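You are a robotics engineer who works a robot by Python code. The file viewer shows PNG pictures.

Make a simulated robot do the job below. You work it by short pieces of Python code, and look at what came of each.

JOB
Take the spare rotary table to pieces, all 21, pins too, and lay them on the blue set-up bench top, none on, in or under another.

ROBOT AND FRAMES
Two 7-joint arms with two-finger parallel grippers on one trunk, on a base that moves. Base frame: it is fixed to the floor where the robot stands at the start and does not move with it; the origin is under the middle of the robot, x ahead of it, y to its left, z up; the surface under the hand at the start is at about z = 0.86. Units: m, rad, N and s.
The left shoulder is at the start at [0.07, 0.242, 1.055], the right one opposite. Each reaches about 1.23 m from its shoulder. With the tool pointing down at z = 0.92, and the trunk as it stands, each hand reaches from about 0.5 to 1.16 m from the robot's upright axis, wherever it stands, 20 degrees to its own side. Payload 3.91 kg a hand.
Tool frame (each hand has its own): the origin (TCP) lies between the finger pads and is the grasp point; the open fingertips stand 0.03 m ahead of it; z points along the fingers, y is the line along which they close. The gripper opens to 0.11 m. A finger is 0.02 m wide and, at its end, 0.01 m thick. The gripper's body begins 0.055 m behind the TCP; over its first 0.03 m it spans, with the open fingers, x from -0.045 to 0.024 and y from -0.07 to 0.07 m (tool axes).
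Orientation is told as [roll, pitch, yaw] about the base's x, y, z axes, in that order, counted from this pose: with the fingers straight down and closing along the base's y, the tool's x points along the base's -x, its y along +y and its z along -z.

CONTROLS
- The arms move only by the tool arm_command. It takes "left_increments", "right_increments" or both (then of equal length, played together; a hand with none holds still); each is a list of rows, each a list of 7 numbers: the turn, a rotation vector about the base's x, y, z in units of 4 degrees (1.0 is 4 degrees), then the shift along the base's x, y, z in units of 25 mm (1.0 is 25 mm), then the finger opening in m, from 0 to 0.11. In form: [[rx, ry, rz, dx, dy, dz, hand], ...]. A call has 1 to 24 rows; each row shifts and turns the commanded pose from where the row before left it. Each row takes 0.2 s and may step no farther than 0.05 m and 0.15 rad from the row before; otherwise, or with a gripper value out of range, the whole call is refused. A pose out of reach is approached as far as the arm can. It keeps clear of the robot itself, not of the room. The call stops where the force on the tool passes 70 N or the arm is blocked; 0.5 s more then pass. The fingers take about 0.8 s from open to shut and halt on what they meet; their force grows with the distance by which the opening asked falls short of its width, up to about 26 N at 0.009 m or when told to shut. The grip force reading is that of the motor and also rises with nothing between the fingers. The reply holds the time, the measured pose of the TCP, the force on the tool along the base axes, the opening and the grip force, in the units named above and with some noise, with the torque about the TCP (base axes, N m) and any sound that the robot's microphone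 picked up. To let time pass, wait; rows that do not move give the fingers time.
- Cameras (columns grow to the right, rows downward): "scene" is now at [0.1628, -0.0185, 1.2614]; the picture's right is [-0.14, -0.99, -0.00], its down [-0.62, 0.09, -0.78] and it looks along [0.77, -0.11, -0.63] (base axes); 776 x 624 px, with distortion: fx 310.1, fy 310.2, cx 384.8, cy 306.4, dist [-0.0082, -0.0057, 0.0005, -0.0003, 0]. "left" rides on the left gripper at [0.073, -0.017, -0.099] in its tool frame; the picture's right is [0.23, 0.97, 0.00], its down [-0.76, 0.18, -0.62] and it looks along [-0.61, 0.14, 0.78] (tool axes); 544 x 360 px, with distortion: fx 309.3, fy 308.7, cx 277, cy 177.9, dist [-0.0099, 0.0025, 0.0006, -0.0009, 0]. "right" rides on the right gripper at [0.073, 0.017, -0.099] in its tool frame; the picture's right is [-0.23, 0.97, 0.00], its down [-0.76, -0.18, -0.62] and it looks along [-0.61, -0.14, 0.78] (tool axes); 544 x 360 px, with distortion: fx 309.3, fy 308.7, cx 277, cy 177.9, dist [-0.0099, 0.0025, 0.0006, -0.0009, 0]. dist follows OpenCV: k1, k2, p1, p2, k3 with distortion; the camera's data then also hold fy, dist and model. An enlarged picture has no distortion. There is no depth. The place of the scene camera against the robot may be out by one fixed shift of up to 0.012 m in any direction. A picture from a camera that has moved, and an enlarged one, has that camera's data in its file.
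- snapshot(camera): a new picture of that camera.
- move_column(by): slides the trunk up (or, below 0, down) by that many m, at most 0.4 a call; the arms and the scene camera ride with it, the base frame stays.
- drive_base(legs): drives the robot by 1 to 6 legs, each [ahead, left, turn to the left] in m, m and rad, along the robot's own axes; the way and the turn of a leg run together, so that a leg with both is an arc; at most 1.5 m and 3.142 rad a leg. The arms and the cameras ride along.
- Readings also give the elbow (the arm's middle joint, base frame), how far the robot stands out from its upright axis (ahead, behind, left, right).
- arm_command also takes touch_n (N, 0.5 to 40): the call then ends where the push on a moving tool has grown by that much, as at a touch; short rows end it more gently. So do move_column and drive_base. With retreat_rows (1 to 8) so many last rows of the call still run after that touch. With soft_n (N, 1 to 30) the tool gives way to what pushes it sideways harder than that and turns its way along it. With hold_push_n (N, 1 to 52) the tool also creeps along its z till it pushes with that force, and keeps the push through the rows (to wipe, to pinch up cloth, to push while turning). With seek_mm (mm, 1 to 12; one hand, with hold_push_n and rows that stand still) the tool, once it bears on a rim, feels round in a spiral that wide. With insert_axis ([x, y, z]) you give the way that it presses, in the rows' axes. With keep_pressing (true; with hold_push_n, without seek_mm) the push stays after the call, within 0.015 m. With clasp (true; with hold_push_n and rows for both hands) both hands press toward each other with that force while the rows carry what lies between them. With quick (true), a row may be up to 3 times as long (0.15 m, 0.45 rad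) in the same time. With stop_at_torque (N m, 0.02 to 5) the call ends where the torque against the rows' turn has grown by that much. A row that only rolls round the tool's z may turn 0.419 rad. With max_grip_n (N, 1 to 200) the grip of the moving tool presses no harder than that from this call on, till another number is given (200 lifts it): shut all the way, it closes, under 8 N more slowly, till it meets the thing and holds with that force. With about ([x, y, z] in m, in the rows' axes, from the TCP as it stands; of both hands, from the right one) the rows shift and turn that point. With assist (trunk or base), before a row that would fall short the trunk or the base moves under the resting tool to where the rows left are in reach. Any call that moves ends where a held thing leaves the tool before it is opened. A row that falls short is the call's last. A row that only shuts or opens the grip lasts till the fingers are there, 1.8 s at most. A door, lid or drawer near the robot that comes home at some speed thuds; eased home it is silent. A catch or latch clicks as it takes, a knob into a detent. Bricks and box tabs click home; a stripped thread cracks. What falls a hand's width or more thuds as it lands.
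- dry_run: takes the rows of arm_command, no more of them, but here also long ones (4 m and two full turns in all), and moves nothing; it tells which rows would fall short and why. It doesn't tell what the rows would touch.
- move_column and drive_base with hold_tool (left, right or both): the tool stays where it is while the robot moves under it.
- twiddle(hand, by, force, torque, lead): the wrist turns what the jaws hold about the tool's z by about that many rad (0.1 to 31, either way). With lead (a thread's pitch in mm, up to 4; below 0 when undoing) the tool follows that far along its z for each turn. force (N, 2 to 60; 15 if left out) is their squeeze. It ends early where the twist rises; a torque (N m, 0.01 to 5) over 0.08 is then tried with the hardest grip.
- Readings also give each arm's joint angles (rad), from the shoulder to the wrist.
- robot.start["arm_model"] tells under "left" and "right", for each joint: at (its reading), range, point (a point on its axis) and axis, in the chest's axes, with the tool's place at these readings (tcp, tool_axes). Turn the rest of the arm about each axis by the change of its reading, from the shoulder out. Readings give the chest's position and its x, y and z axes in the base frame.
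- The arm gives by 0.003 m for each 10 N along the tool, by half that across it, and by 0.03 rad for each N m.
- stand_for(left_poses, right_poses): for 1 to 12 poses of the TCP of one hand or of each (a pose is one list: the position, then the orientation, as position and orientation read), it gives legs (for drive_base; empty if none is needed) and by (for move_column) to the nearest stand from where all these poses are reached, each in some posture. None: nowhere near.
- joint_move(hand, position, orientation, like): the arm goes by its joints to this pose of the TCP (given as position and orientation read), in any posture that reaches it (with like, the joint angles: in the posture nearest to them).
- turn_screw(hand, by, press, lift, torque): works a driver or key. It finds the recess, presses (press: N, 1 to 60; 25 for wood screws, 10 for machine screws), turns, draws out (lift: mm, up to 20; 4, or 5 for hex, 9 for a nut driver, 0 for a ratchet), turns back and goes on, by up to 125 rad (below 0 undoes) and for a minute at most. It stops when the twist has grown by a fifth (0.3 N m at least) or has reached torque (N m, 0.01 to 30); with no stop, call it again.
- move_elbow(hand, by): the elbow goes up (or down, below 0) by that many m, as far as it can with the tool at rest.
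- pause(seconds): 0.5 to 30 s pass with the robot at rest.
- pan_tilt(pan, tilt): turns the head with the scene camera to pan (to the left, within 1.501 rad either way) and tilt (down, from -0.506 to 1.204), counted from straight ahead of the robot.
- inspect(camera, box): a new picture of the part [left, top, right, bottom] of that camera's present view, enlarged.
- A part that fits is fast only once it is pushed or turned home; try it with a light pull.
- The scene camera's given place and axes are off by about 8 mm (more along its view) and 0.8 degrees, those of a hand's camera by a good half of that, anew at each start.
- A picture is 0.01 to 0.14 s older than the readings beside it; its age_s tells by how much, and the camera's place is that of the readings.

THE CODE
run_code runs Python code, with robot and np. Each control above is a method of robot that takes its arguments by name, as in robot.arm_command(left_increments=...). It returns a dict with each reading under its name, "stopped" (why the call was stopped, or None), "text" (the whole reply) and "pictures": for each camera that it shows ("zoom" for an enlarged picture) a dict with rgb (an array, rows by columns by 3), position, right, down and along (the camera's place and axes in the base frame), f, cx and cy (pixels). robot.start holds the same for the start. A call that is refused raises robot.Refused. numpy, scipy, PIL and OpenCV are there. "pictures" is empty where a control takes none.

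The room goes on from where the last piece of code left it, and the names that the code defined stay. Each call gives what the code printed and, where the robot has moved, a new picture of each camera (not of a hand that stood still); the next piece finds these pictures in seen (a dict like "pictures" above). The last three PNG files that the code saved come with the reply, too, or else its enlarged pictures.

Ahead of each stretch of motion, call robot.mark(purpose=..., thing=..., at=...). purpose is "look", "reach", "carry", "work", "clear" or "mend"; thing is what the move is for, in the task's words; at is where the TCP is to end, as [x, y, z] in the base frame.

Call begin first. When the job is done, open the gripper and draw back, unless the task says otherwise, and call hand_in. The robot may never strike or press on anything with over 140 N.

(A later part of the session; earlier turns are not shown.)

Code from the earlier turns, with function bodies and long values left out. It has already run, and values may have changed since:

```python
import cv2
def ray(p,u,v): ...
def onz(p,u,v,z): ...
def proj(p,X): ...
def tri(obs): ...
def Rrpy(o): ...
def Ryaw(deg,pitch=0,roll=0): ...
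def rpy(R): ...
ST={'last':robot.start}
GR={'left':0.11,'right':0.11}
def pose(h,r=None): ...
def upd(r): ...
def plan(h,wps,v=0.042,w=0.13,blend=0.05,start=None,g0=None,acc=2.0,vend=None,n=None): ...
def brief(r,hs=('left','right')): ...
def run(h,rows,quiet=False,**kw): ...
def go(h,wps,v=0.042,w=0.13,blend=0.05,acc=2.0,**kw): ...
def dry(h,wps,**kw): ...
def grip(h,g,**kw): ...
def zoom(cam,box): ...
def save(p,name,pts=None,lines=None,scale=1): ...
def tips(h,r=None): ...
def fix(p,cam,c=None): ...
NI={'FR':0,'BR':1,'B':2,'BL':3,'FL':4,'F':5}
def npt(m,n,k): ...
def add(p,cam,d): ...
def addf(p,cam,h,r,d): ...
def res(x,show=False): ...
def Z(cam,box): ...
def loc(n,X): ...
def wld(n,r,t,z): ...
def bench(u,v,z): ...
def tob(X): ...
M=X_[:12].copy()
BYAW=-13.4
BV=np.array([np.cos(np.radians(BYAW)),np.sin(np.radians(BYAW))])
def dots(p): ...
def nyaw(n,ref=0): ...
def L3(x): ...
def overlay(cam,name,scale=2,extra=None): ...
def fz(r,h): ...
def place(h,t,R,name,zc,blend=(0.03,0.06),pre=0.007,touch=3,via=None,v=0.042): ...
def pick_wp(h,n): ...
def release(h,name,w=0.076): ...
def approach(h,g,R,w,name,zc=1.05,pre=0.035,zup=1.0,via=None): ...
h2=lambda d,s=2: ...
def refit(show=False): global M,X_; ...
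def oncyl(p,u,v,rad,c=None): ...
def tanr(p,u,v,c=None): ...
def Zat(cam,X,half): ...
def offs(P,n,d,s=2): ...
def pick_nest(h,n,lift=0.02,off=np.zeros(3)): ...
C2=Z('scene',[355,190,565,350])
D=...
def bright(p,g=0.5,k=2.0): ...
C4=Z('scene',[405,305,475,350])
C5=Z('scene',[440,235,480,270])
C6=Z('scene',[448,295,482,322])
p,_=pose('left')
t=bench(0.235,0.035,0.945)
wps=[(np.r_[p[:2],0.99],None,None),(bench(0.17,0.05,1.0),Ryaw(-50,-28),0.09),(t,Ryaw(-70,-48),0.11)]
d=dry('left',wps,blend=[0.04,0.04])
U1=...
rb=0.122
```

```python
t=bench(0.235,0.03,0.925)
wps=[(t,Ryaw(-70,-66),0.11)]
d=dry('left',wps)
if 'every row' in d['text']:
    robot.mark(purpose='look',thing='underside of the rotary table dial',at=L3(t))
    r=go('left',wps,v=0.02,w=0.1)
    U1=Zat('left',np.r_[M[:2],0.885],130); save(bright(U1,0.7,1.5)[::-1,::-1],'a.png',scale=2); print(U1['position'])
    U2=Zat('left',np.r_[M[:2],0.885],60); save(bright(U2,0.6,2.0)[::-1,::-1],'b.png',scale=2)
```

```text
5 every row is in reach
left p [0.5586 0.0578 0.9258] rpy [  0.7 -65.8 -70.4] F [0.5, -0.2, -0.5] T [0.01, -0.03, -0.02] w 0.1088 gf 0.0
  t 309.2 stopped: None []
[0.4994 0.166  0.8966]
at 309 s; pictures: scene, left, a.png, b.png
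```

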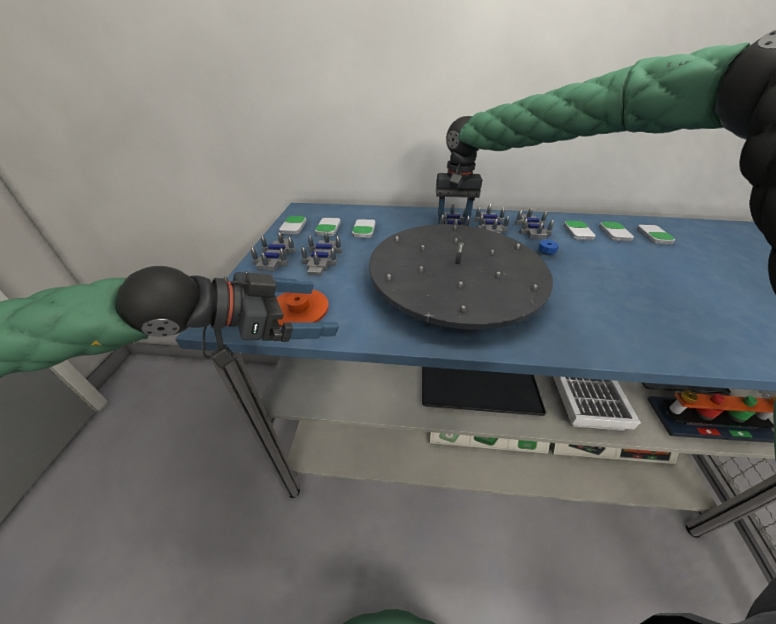

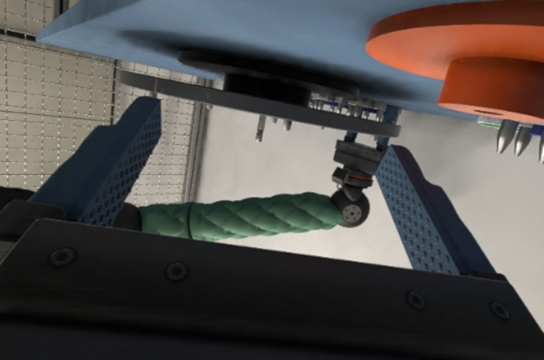

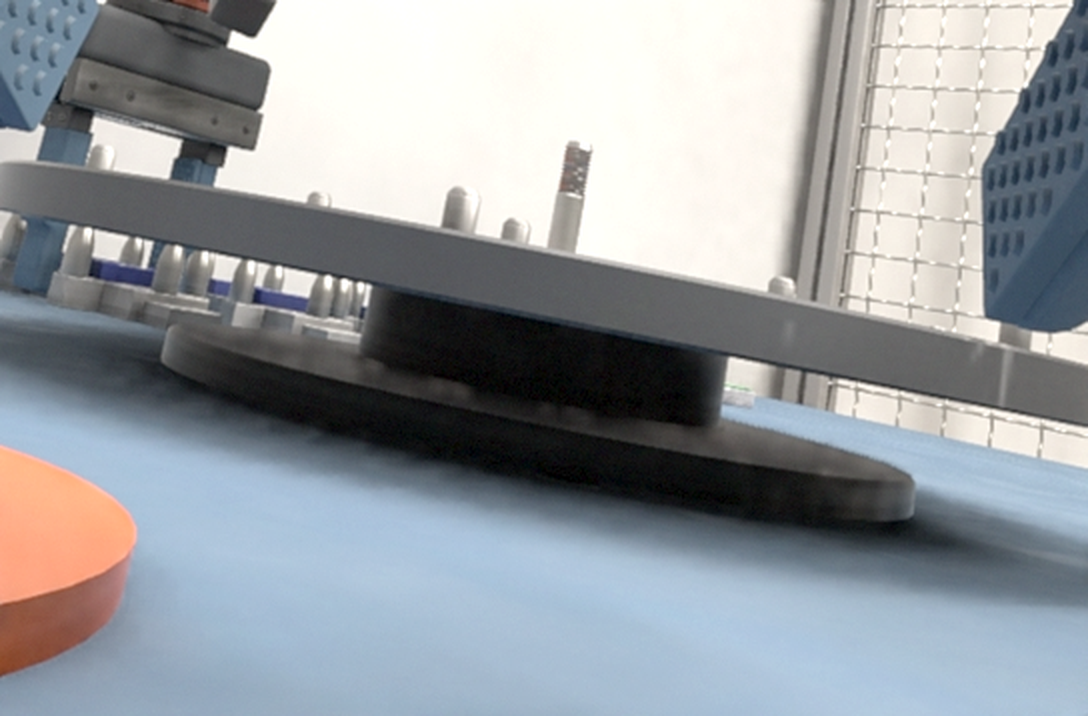

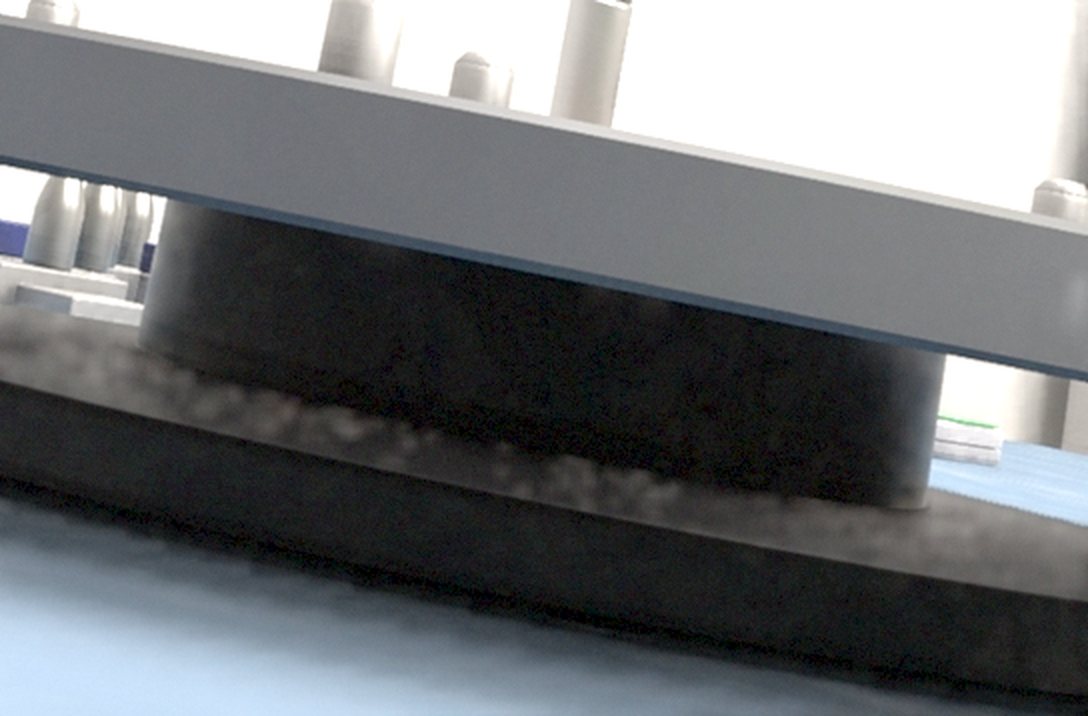

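```python
U=Z('right',[150,10,290,160]); save(U,'a.png',scale=2)
U=Z('right',[0,90,200,290]); save(U,'b.png',scale=2)
U=Z('scene',[245,210,385,290]); save(U,'c.png',scale=1.5)
```

```text
at 309 s; pictures: a.png, b.png, c.png
```

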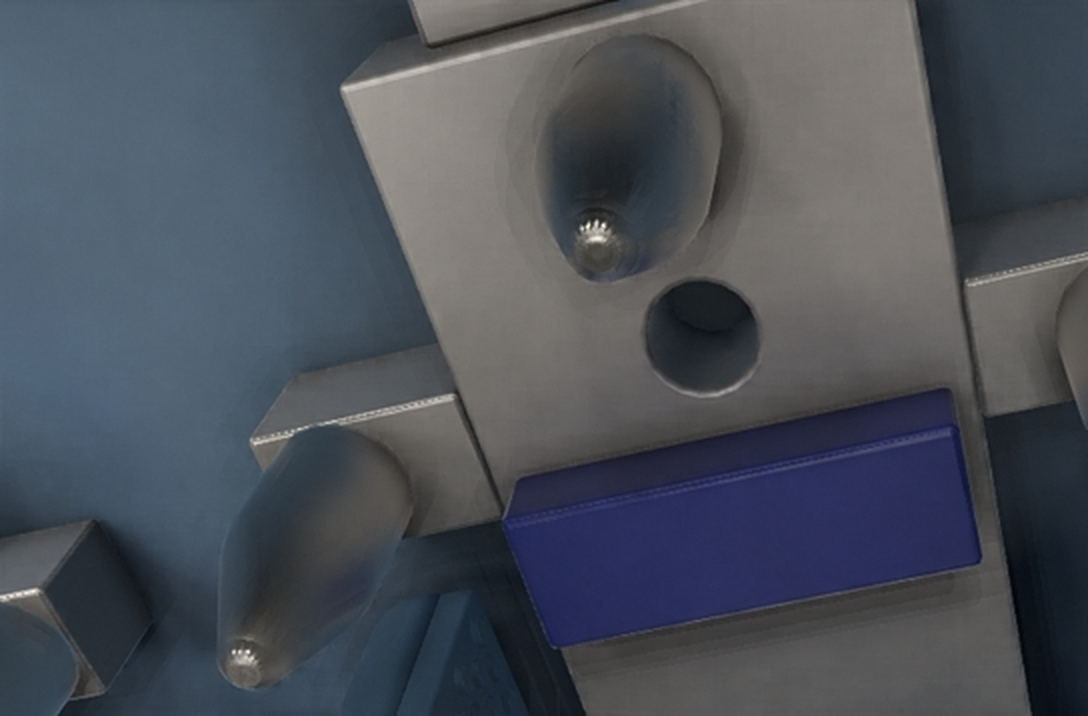

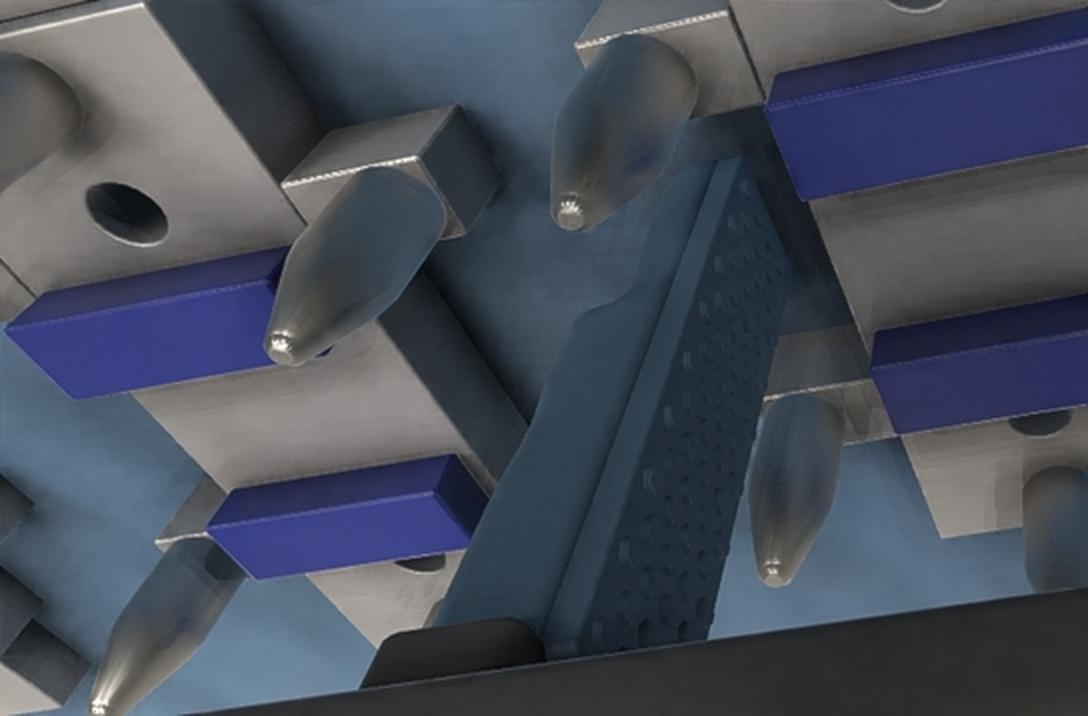

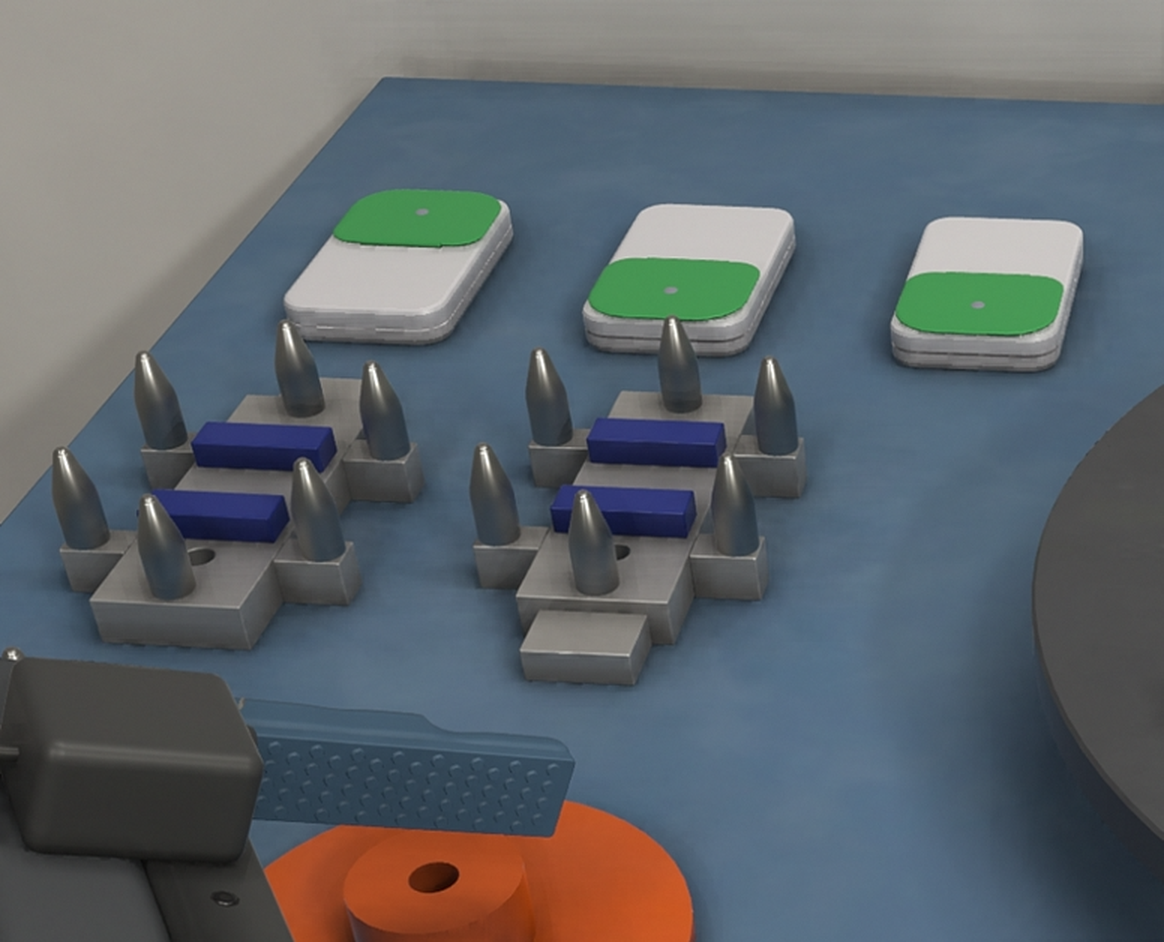

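```python
g=np.r_[M[:2]+[-0.0005,0],0.9465]
approach('right',g,Ryaw(BYAW),0.035,'dial of the rotary table',zc=1.03,pre=0.055,zup=1.0)
P=overlay('right','a.png',extra=[np.r_[M[:2],z] for z in (0.912,0.956)]+[wld(n,r_,0,0.922) for n in NI for r_ in (0.0835,0.1523)])
B2=Zat('right',np.r_[M[:2],0.925],45); save(B2,'b.png',scale=1.5)
B3=Zat('right',wld('FL',0.0835,0,0.915),45); save(B3,'c.png',scale=1.5)
```

```text
12 every row is in reach
right p [ 0.6726 -0.2388  1.0006] rpy [ -0.2  -0.3 -13.6] F [0.1, 1.1, -0.4] T [-0.01, -0.02, -0.01] w 0.0346 gf 0.2
  t 312.9 stopped: None []
at 313 s; pictures: scene, right, a.png, b.png, c.png
```

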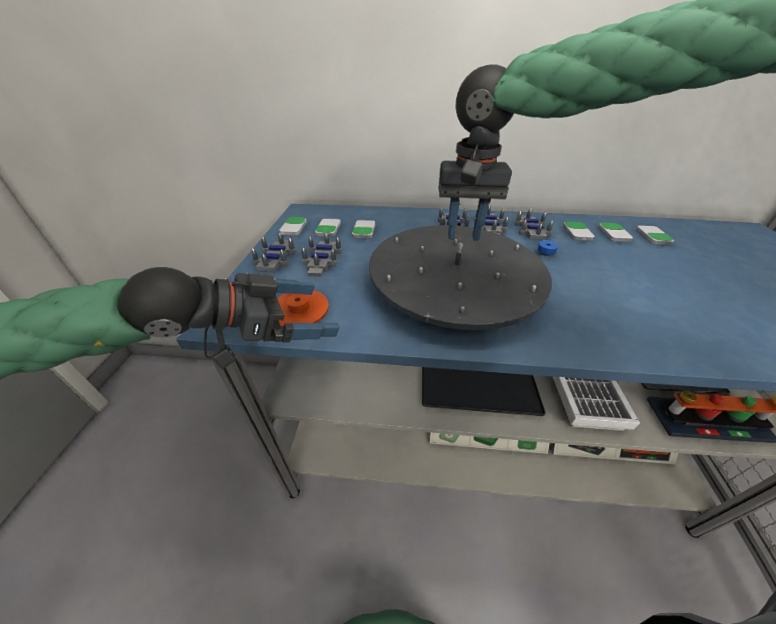

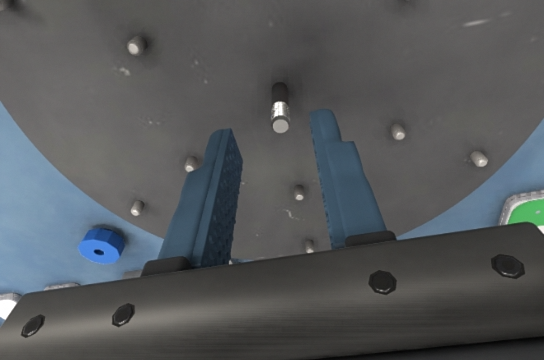

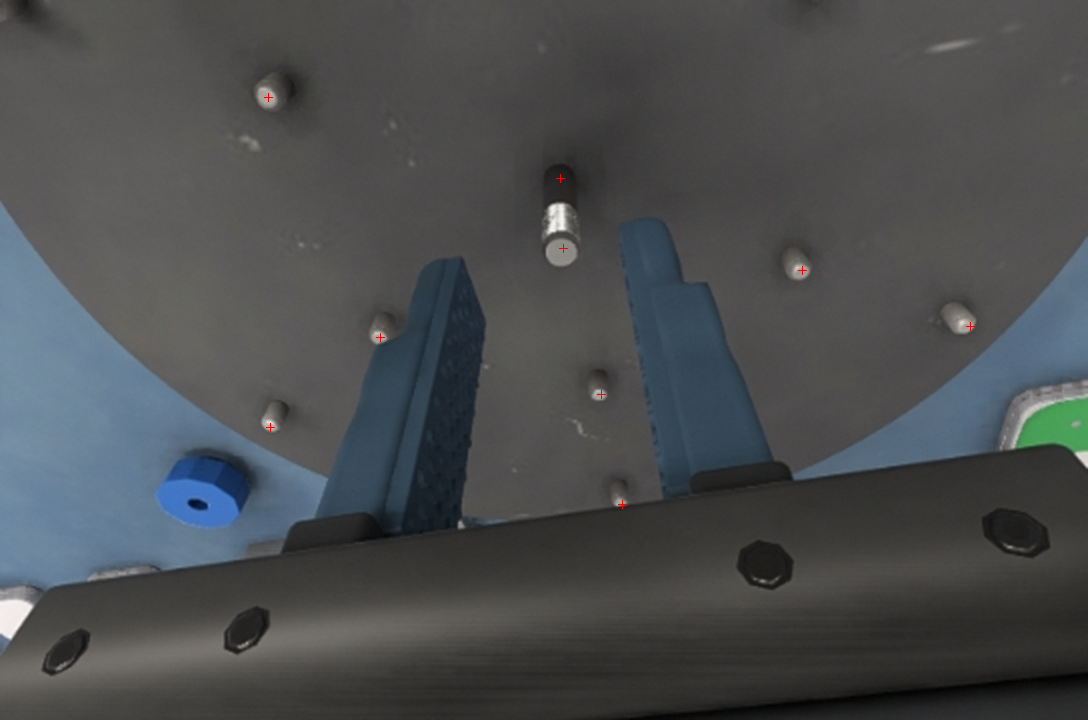

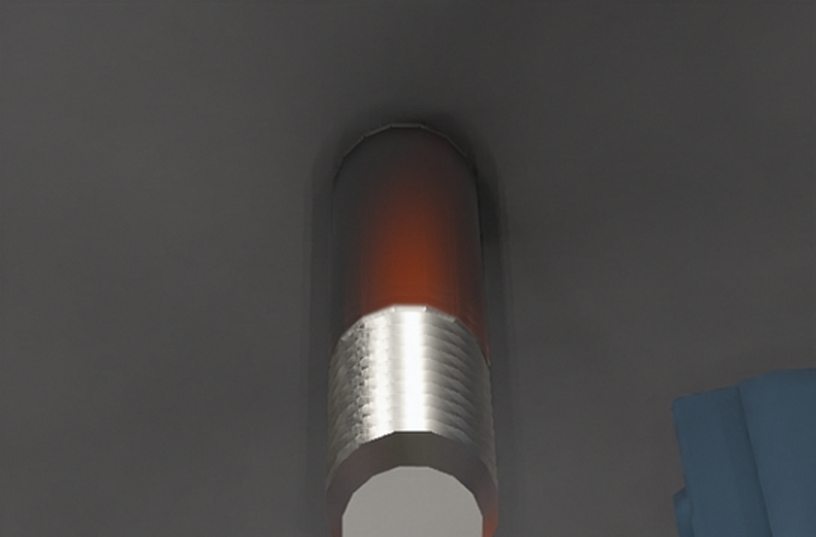

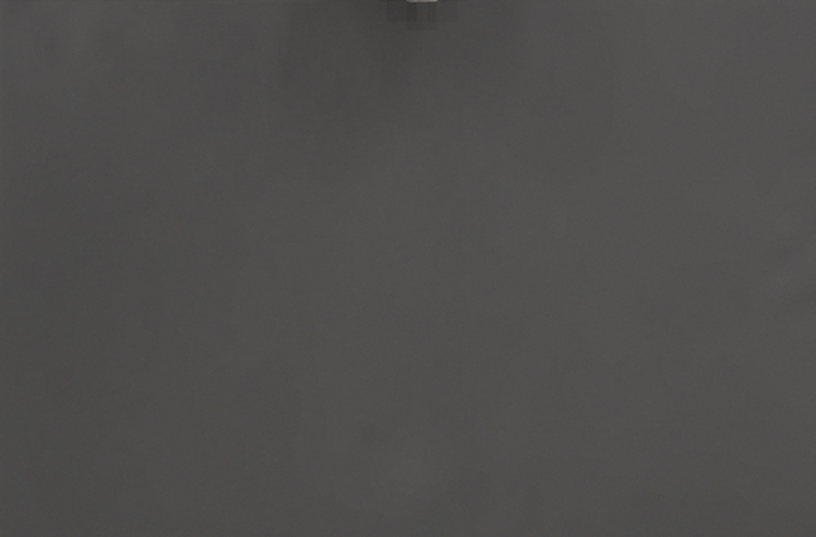

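```python
ims=[]
for X in (wld('FR',0.0835,0,0.916),wld('BL',0.0835,0,0.916),wld('BL',0.1523,0,0.916),wld('B',0.0835,0,0.916)):
    ims.append(bright(Zat('right',X,24),0.8,1.5))
save(np.vstack([np.hstack(ims[:2]),np.hstack(ims[2:])]),'a.png',scale=1.2)
```

```text
at 313 s; pictures: a.png
```

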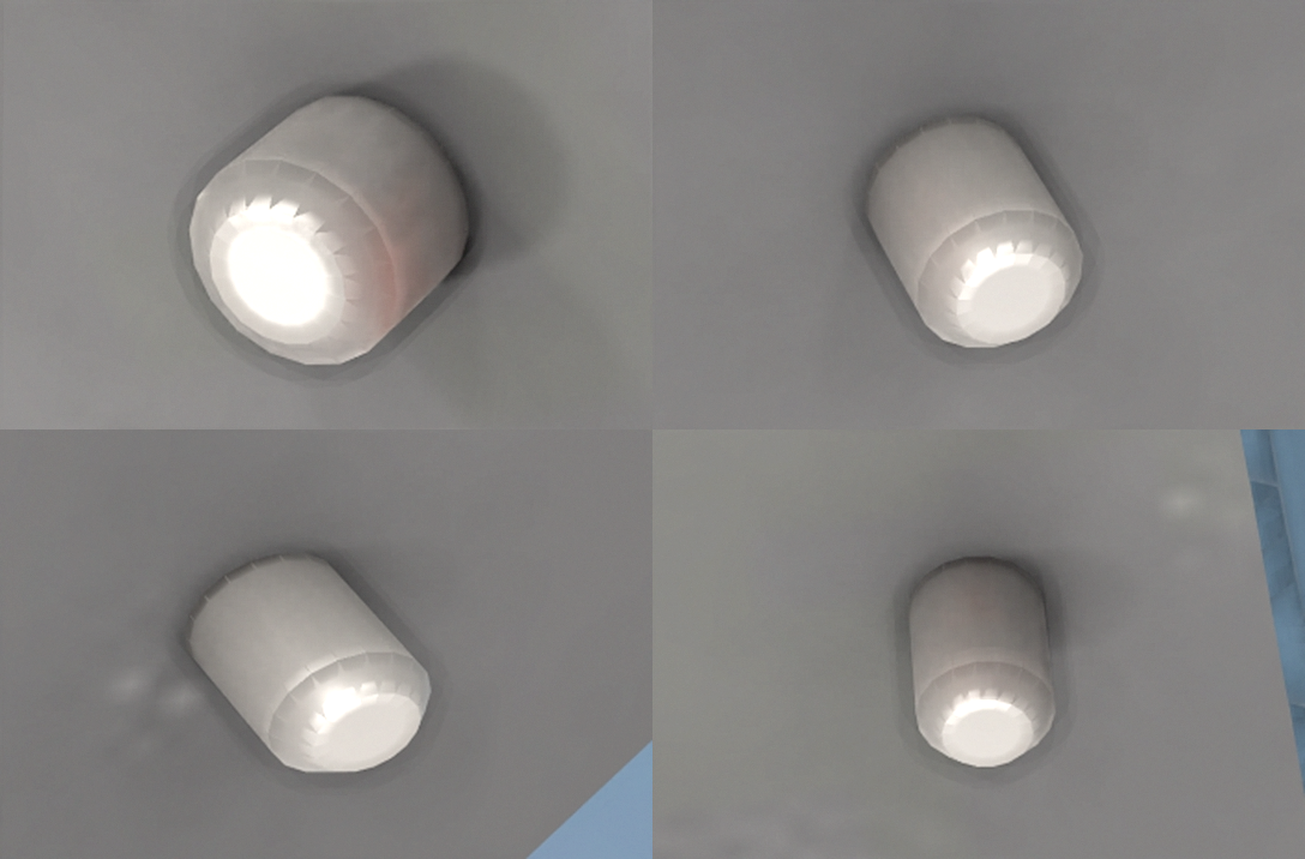

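```python
c=onz(P,280,125.3,0.956); print(c)
g=np.r_[(c[:2]+M[:2])/2,0.9465]
robot.mark(purpose='reach',thing='dial of the rotary table',at=L3(g))
r=go('right',[(g,Ryaw(BYAW),0.026)],v=0.018)
r=grip('right',0.0)
p,R=pose('right'); ST['zg']=p[2]
robot.mark(purpose='carry',thing='dial of the rotary table',at=L3(p+[0,0,0.02]))
r=go('right',[(p+[0,0,0.018],None,None)],v=0.002,acc=0,touch_n=38)
U1=Zat('left',np.r_[M[:2],0.89],130); save(bright(U1,0.7,1.5)[::-1,::-1],'a.png',scale=2)
```

```text
[ 0.6751 -0.2371  0.956 ]
right p [ 0.6761 -0.2369  0.9455] rpy [  0.3   0.5 -13. ] F [0.2, -0.4, -0.8] T [0.02, -0.02, 0.0] w 0.0257 gf 0.1
  t 314.7 stopped: None []
right p [ 0.6757 -0.2371  0.946 ] rpy [  0.    0.1 -13. ] F [0.5, -0.8, 0.9] T [-0.02, -0.08, 0.0] w 0.0099 gf 26.3
  t 315.3 stopped: None []
right p [ 0.6761 -0.2371  0.9591] rpy [  0.    0.1 -13. ] F [-1.3, -0.2, -22.9] T [-0.17, 0.06, 0.04] w 0.01 gf 26.0
  t 317.7 stopped: None []
at 318 s; pictures: scene, right, a.png
```

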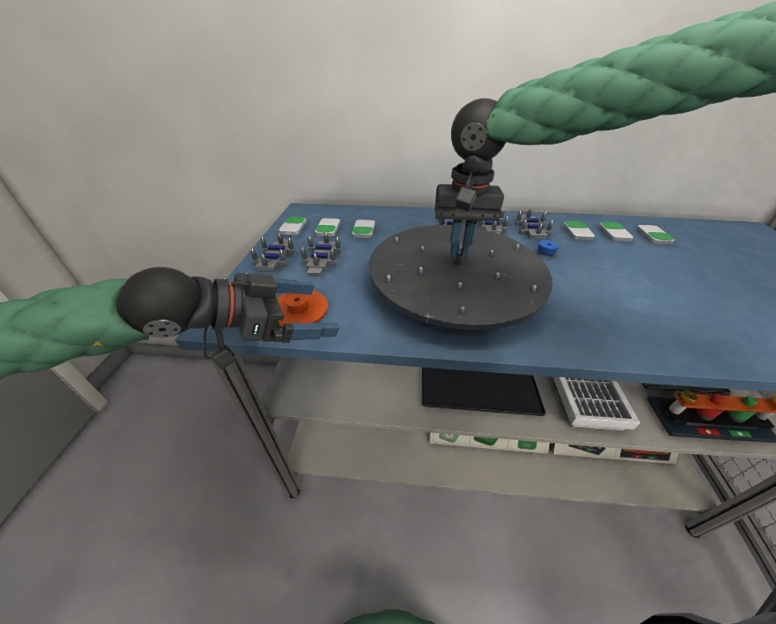

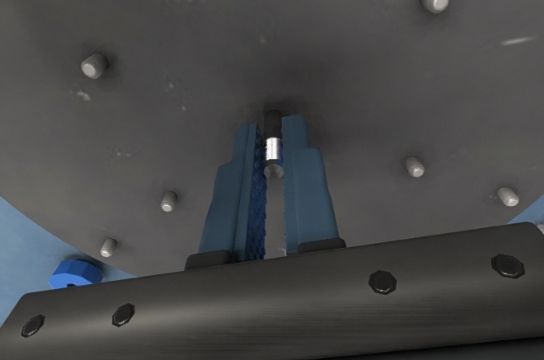

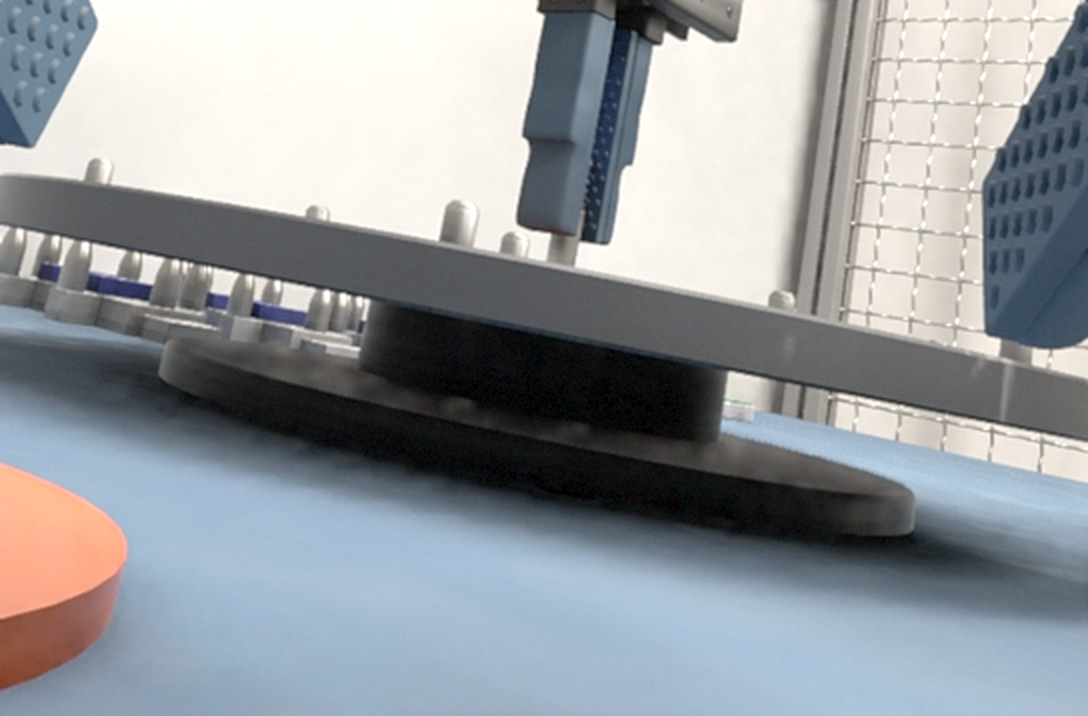

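```python
U=Z('scene',[425,415,555,470]); save(U,'a.png',scale=1.4)
U=Z('scene',[550,425,680,480]); save(U,'b.png',scale=1.4)
U=Z('scene',[560,212,640,252]); save(U,'c.png',scale=1.4)
```

```text
at 318 s; pictures: a.png, b.png, c.png
```

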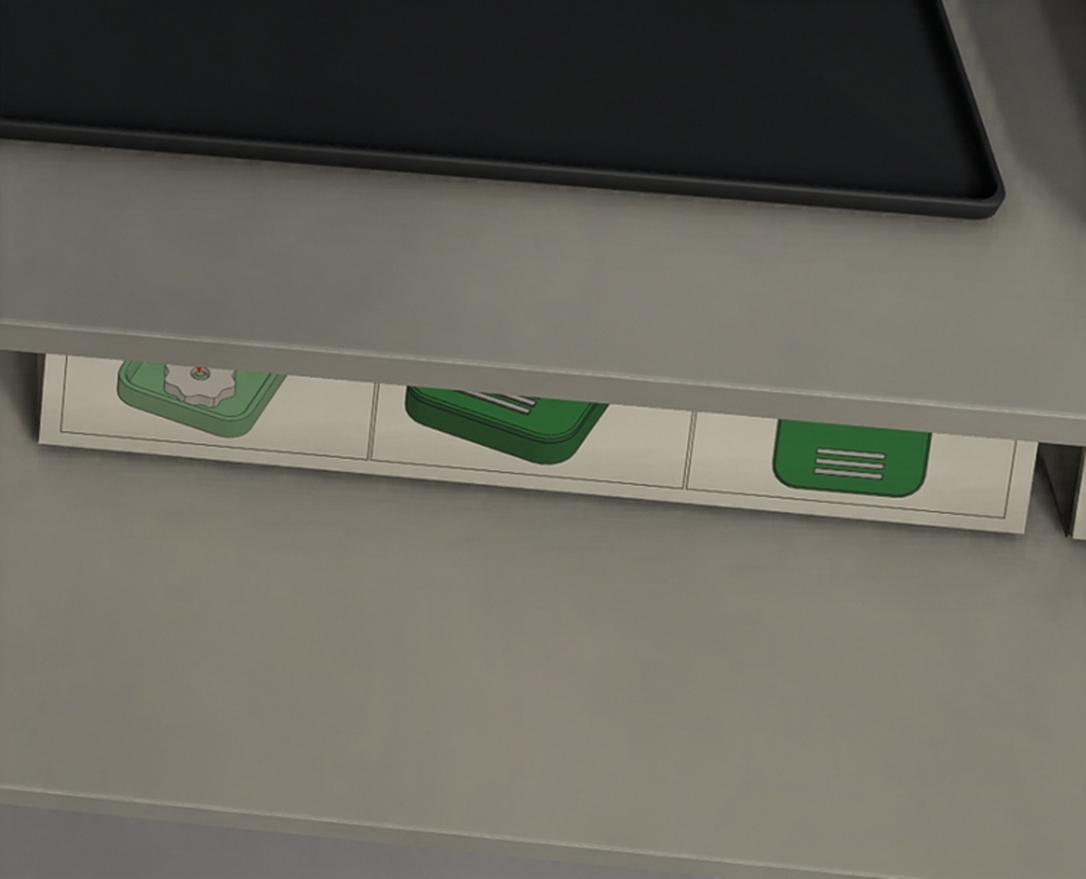

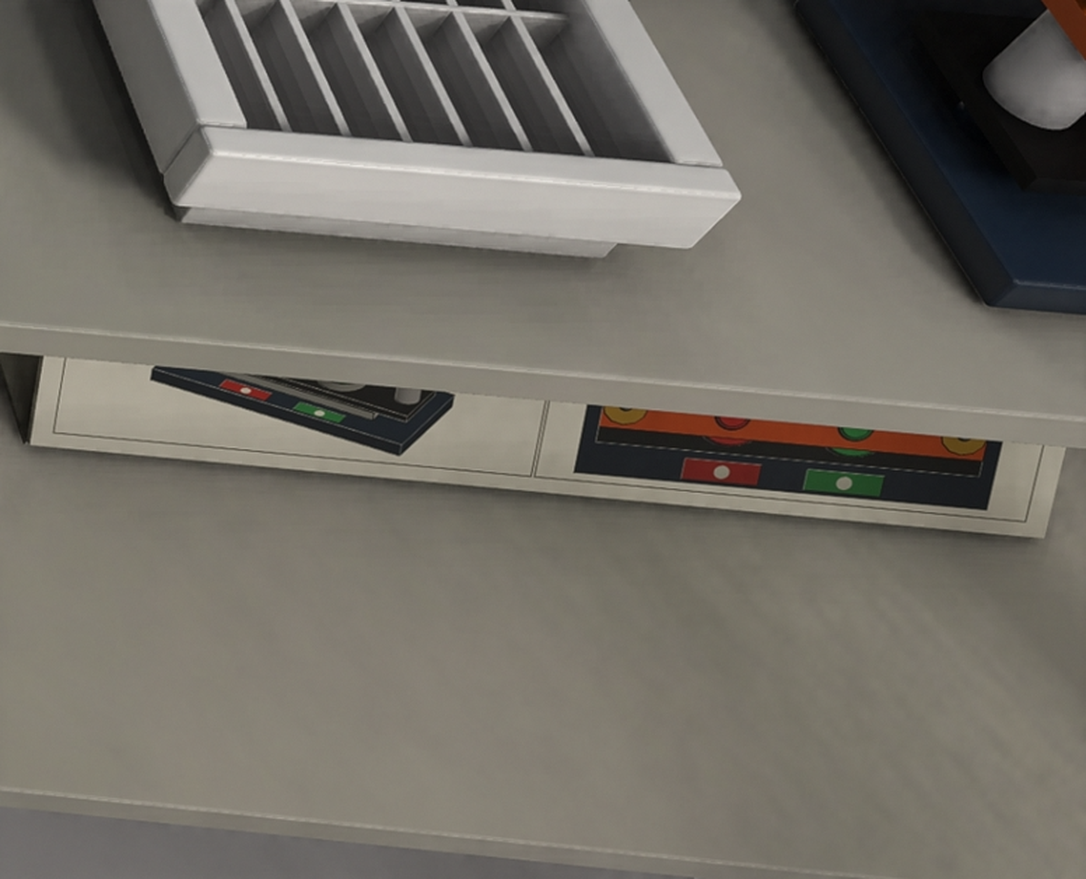

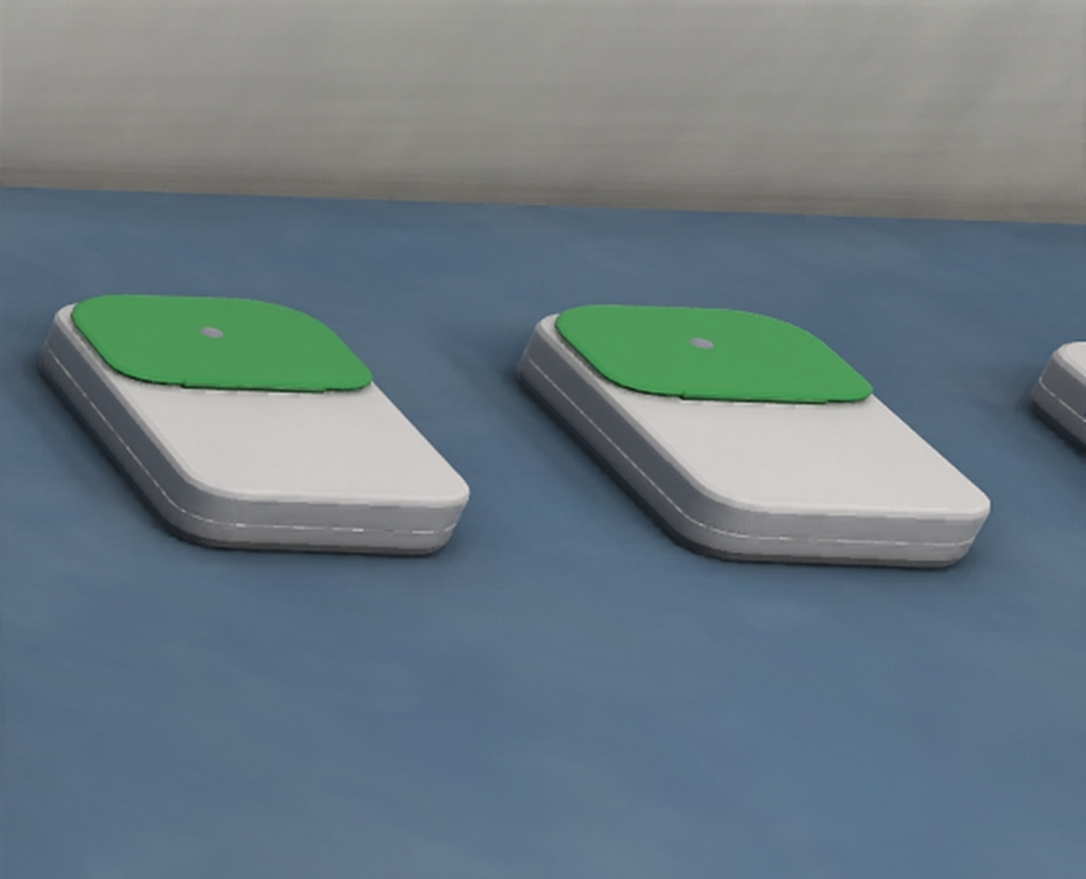

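```python
def pair():
    return [Z('left',b) for b in ([165,45,255,105],[290,70,380,130])]
Ua=pair()
p,R=pose('right')
robot.mark(purpose='work',thing='dial of the rotary table',at=L3(p+R[:,1]*0.003))
r=go('right',[(p+R[:,1]*0.004,None,None)],v=0.001,acc=0)
Ub=pair()
def flow(A,B,box):
    a=cv2.cvtColor(bright(A,0.6,2.0),cv2.COLOR_RGB2GRAY).astype(np.float32); b=cv2.cvtColor(bright(B,0.6,2.0),cv2.COLOR_RGB2GRAY).astype(np.float32)
    x0,y0,x1,y1=box; return cv2.phaseCorrelate(a[y0:y1,x0:x1],b[y0:y1,x0:x1],cv2.createHanningWindow((x1-x0,y1-y0),cv2.CV_32F))
save(np.vstack([np.hstack([bright(u,0.6,2.0) for u in Ua]),np.hstack([bright(u,0.6,2.0) for u in Ub])]),'a.png',scale=1.2)
D_=[np.stack([bright(a,0.6,2.0).mean(2),bright(b,0.6,2.0).mean(2),bright(b,0.6,2.0).mean(2)],2) for a,b in zip(Ua,Ub)]
save(np.hstack(D_),'b.png',scale=1.2)
```

```text
right p [ 0.6761 -0.2371  0.9595] rpy [ -0.1   0.1 -13.1] F [-4.8, -11.9, -20.3] T [-0.18, 0.08, 0.01] w 0.0099 gf 25.9
  t 318.8 stopped: None []
at 319 s; pictures: scene, a.png, b.png
```

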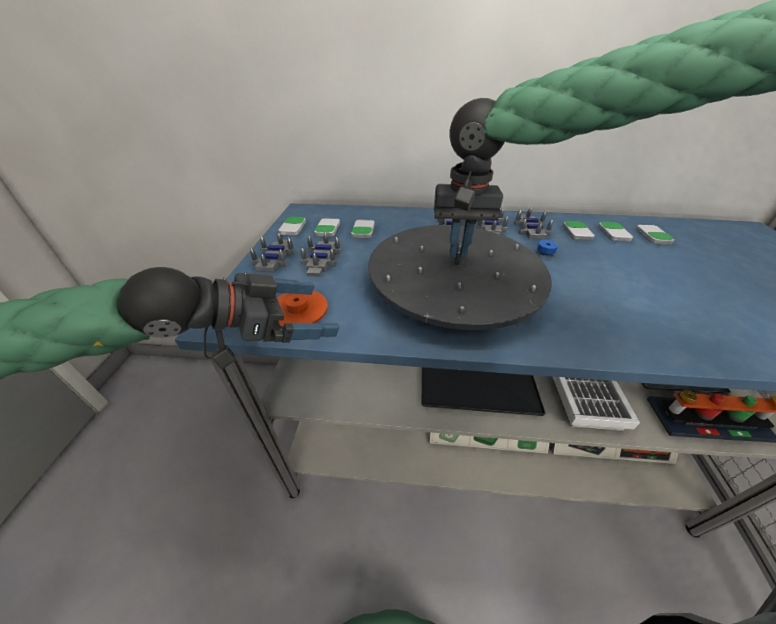

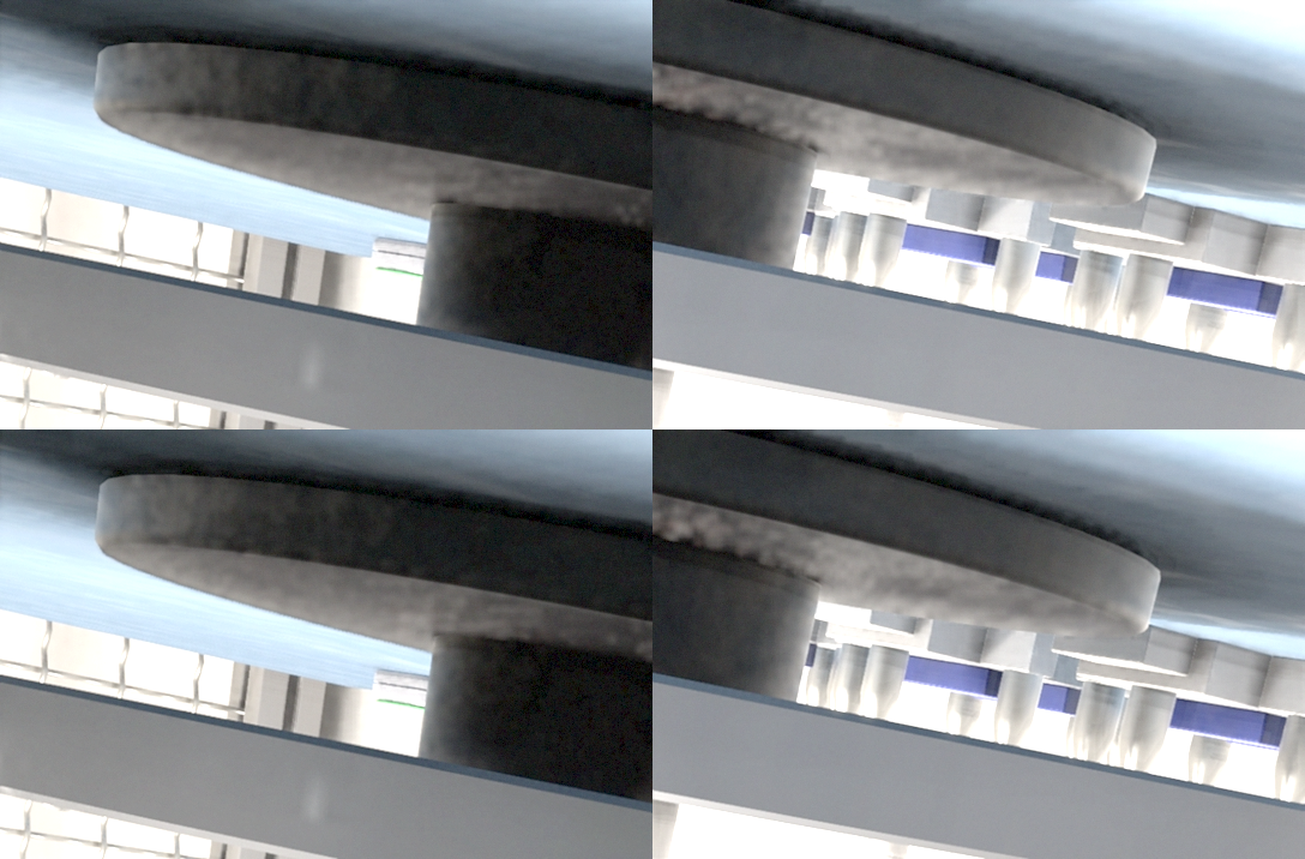

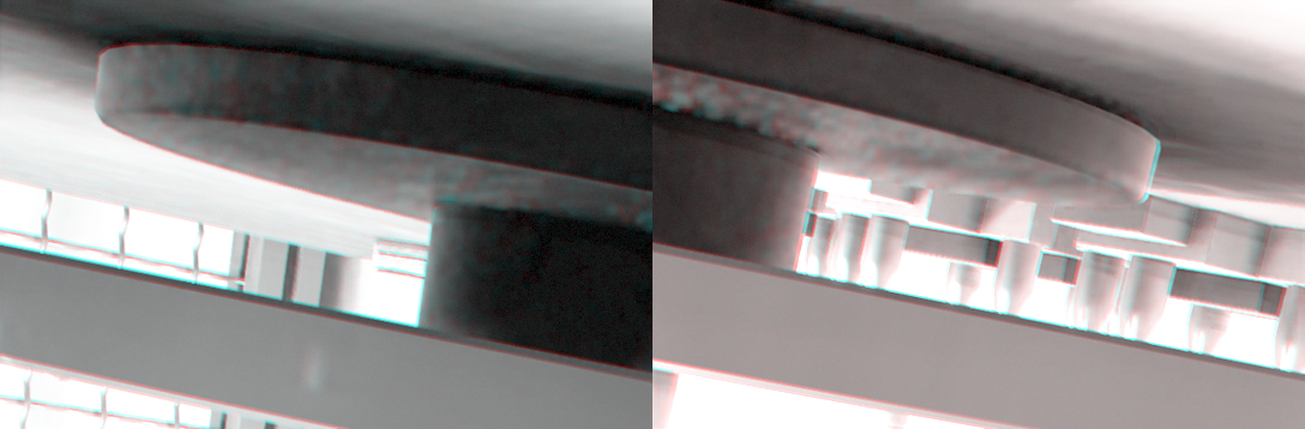

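```python
p,R=pose('right')
robot.mark(purpose='clear',thing='dial of the rotary table',at=L3(p+[0,0,0.06]))
d_=-R[:,1]*0.002+np.array([0,0,-0.003])
r=run('right',[[0,0,0,*(d_/0.025),0.0],[0,0,0,*(d_/0.025),0.02],[0,0,0,0,0,0.3,0.03],[0,0,0,0,0,1.0,0.035],[0,0,0,0,0,0.8,0.035],[0,0,0,0,0,0.3,0.035]])
p,R=pose('left'); w0=bench(0.27,0.44,0.861)
wps=[(p+[0,0,0.07],Ryaw(-62,-50),None),(bench(0.27,0.30,1.03),Ryaw(BYAW,-25),0.09),(bench(0.27,0.405,0.945),Ryaw(BYAW,-22),0.08)]
d=dry('left',wps,blend=[0.04,0.06])
if 'every row' in d['text']:
    robot.mark(purpose='reach',thing='upper shell of a workpiece of the rotary table',at=L3(w0+[0,0,0.037]))
    r=go('left',wps,blend=[0.04,0.06])
    W1=Zat('left',bench(0.27,0.40,0.868),65); save(W1['rgb'][::-1,::-1],'a.png',scale=2)
    W2=Zat('left',bench(0.18,0.42,0.868),75); save(W2['rgb'][::-1,::-1],'b.png',scale=2)
```

```text
right p [ 0.6774 -0.2365  1.0189] rpy [  0.1   0.1 -13. ] F [-0.2, 0.7, -0.8] T [0.0, -0.02, -0.01] w 0.0346 gf 0.1
  t 320.4 stopped: None []
15 every row is in reach
left p [ 0.918  -0.0595  0.9456] rpy [  0.2 -22.3 -13.5] F [-0.3, -0.9, -0.5] T [0.01, 0.03, 0.02] w 0.0797 gf 0.1
  t 324.4 stopped: None []
at 324 s; pictures: scene, right, left, a.png, b.png
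```

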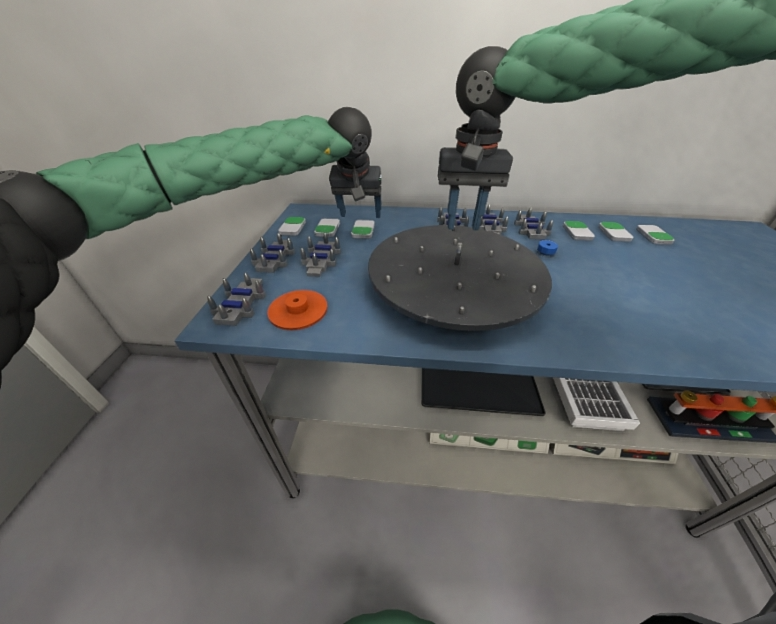

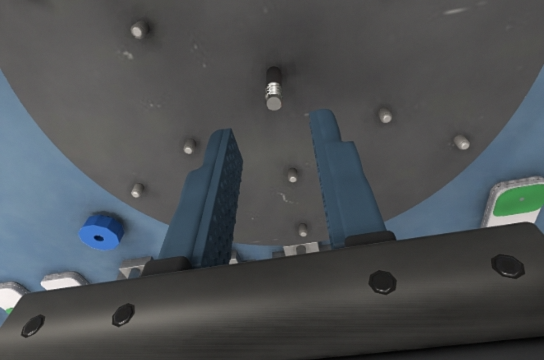

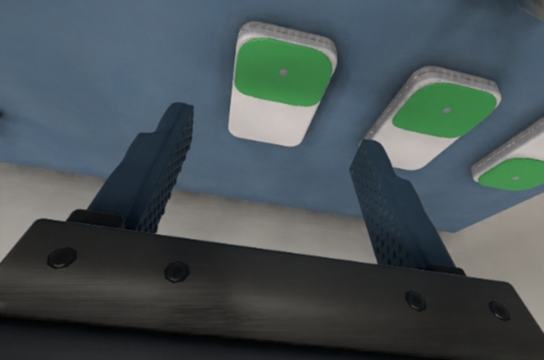

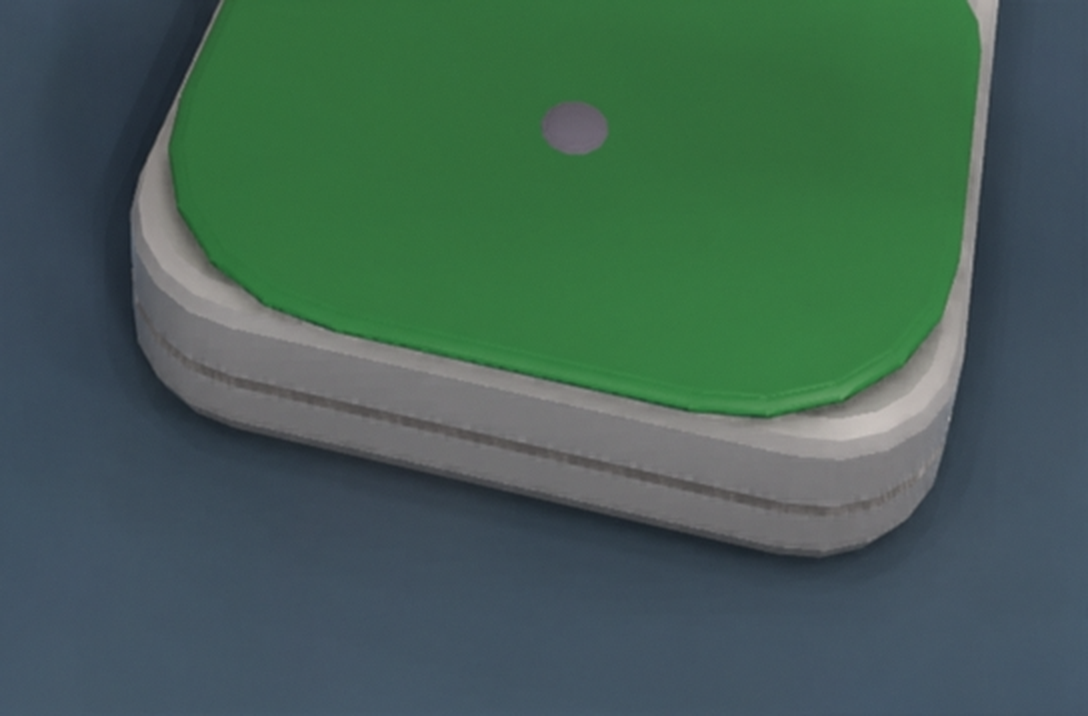

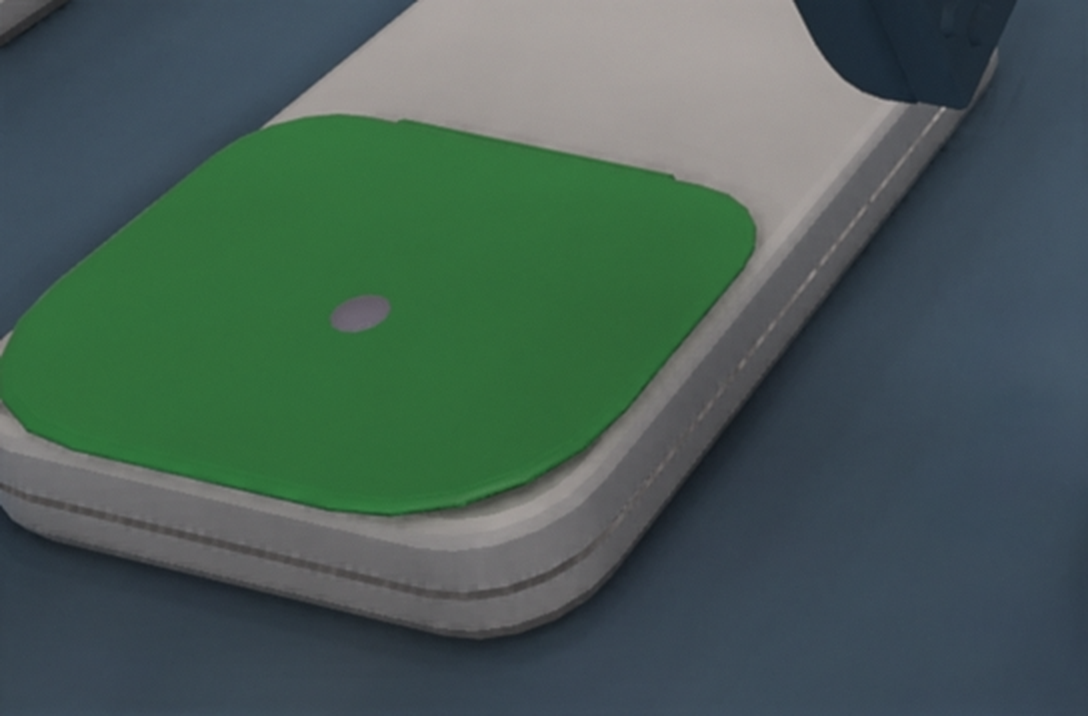

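```python
def unflip(u,v,s=2,W=544,H=360): return (W-1-((u+0.5)/s-0.5),H-1-((v+0.5)/s-0.5))
dot=onz(W1,*unflip(575,127),0.8745); print('dot',tob(dot))
def onplane(p,u,v,X0,n):
    o,d=ray(p,u,v); return o+d*((X0-o)@n)/(d@n)
nv=np.r_[BV,0]; X0=dot-nv*0.0195
for nm,uv in (('lid top edge',(540,372)),('chamfer low',(540,399)),('seam',(540,452)),('bottom chamfer',(540,492)),('bottom',(540,498))):
    print(nm,onplane(W1,*unflip(*uv),X0,nv)[2])
Pl=fix(robot.snapshot(camera='left')['pictures']['left'],'left')
print([tob(onz(Pl,*uv,0.872)) for uv in [(240,45),(229,125),(334,60),(306,140)]])
```

```text
dot [0.2692 0.4129]
lid top edge 0.8755898857710421
chamfer low 0.8731664132077179
seam 0.8682987919304632
bottom chamfer 0.8645248114629658
bottom 0.8639510558002385
[array([0.2943, 0.4033]), array([0.2953, 0.4705]), array([0.2449, 0.3995]), array([0.2392, 0.4712])]
at 324 s; pictures: none, as the robot has not moved
```

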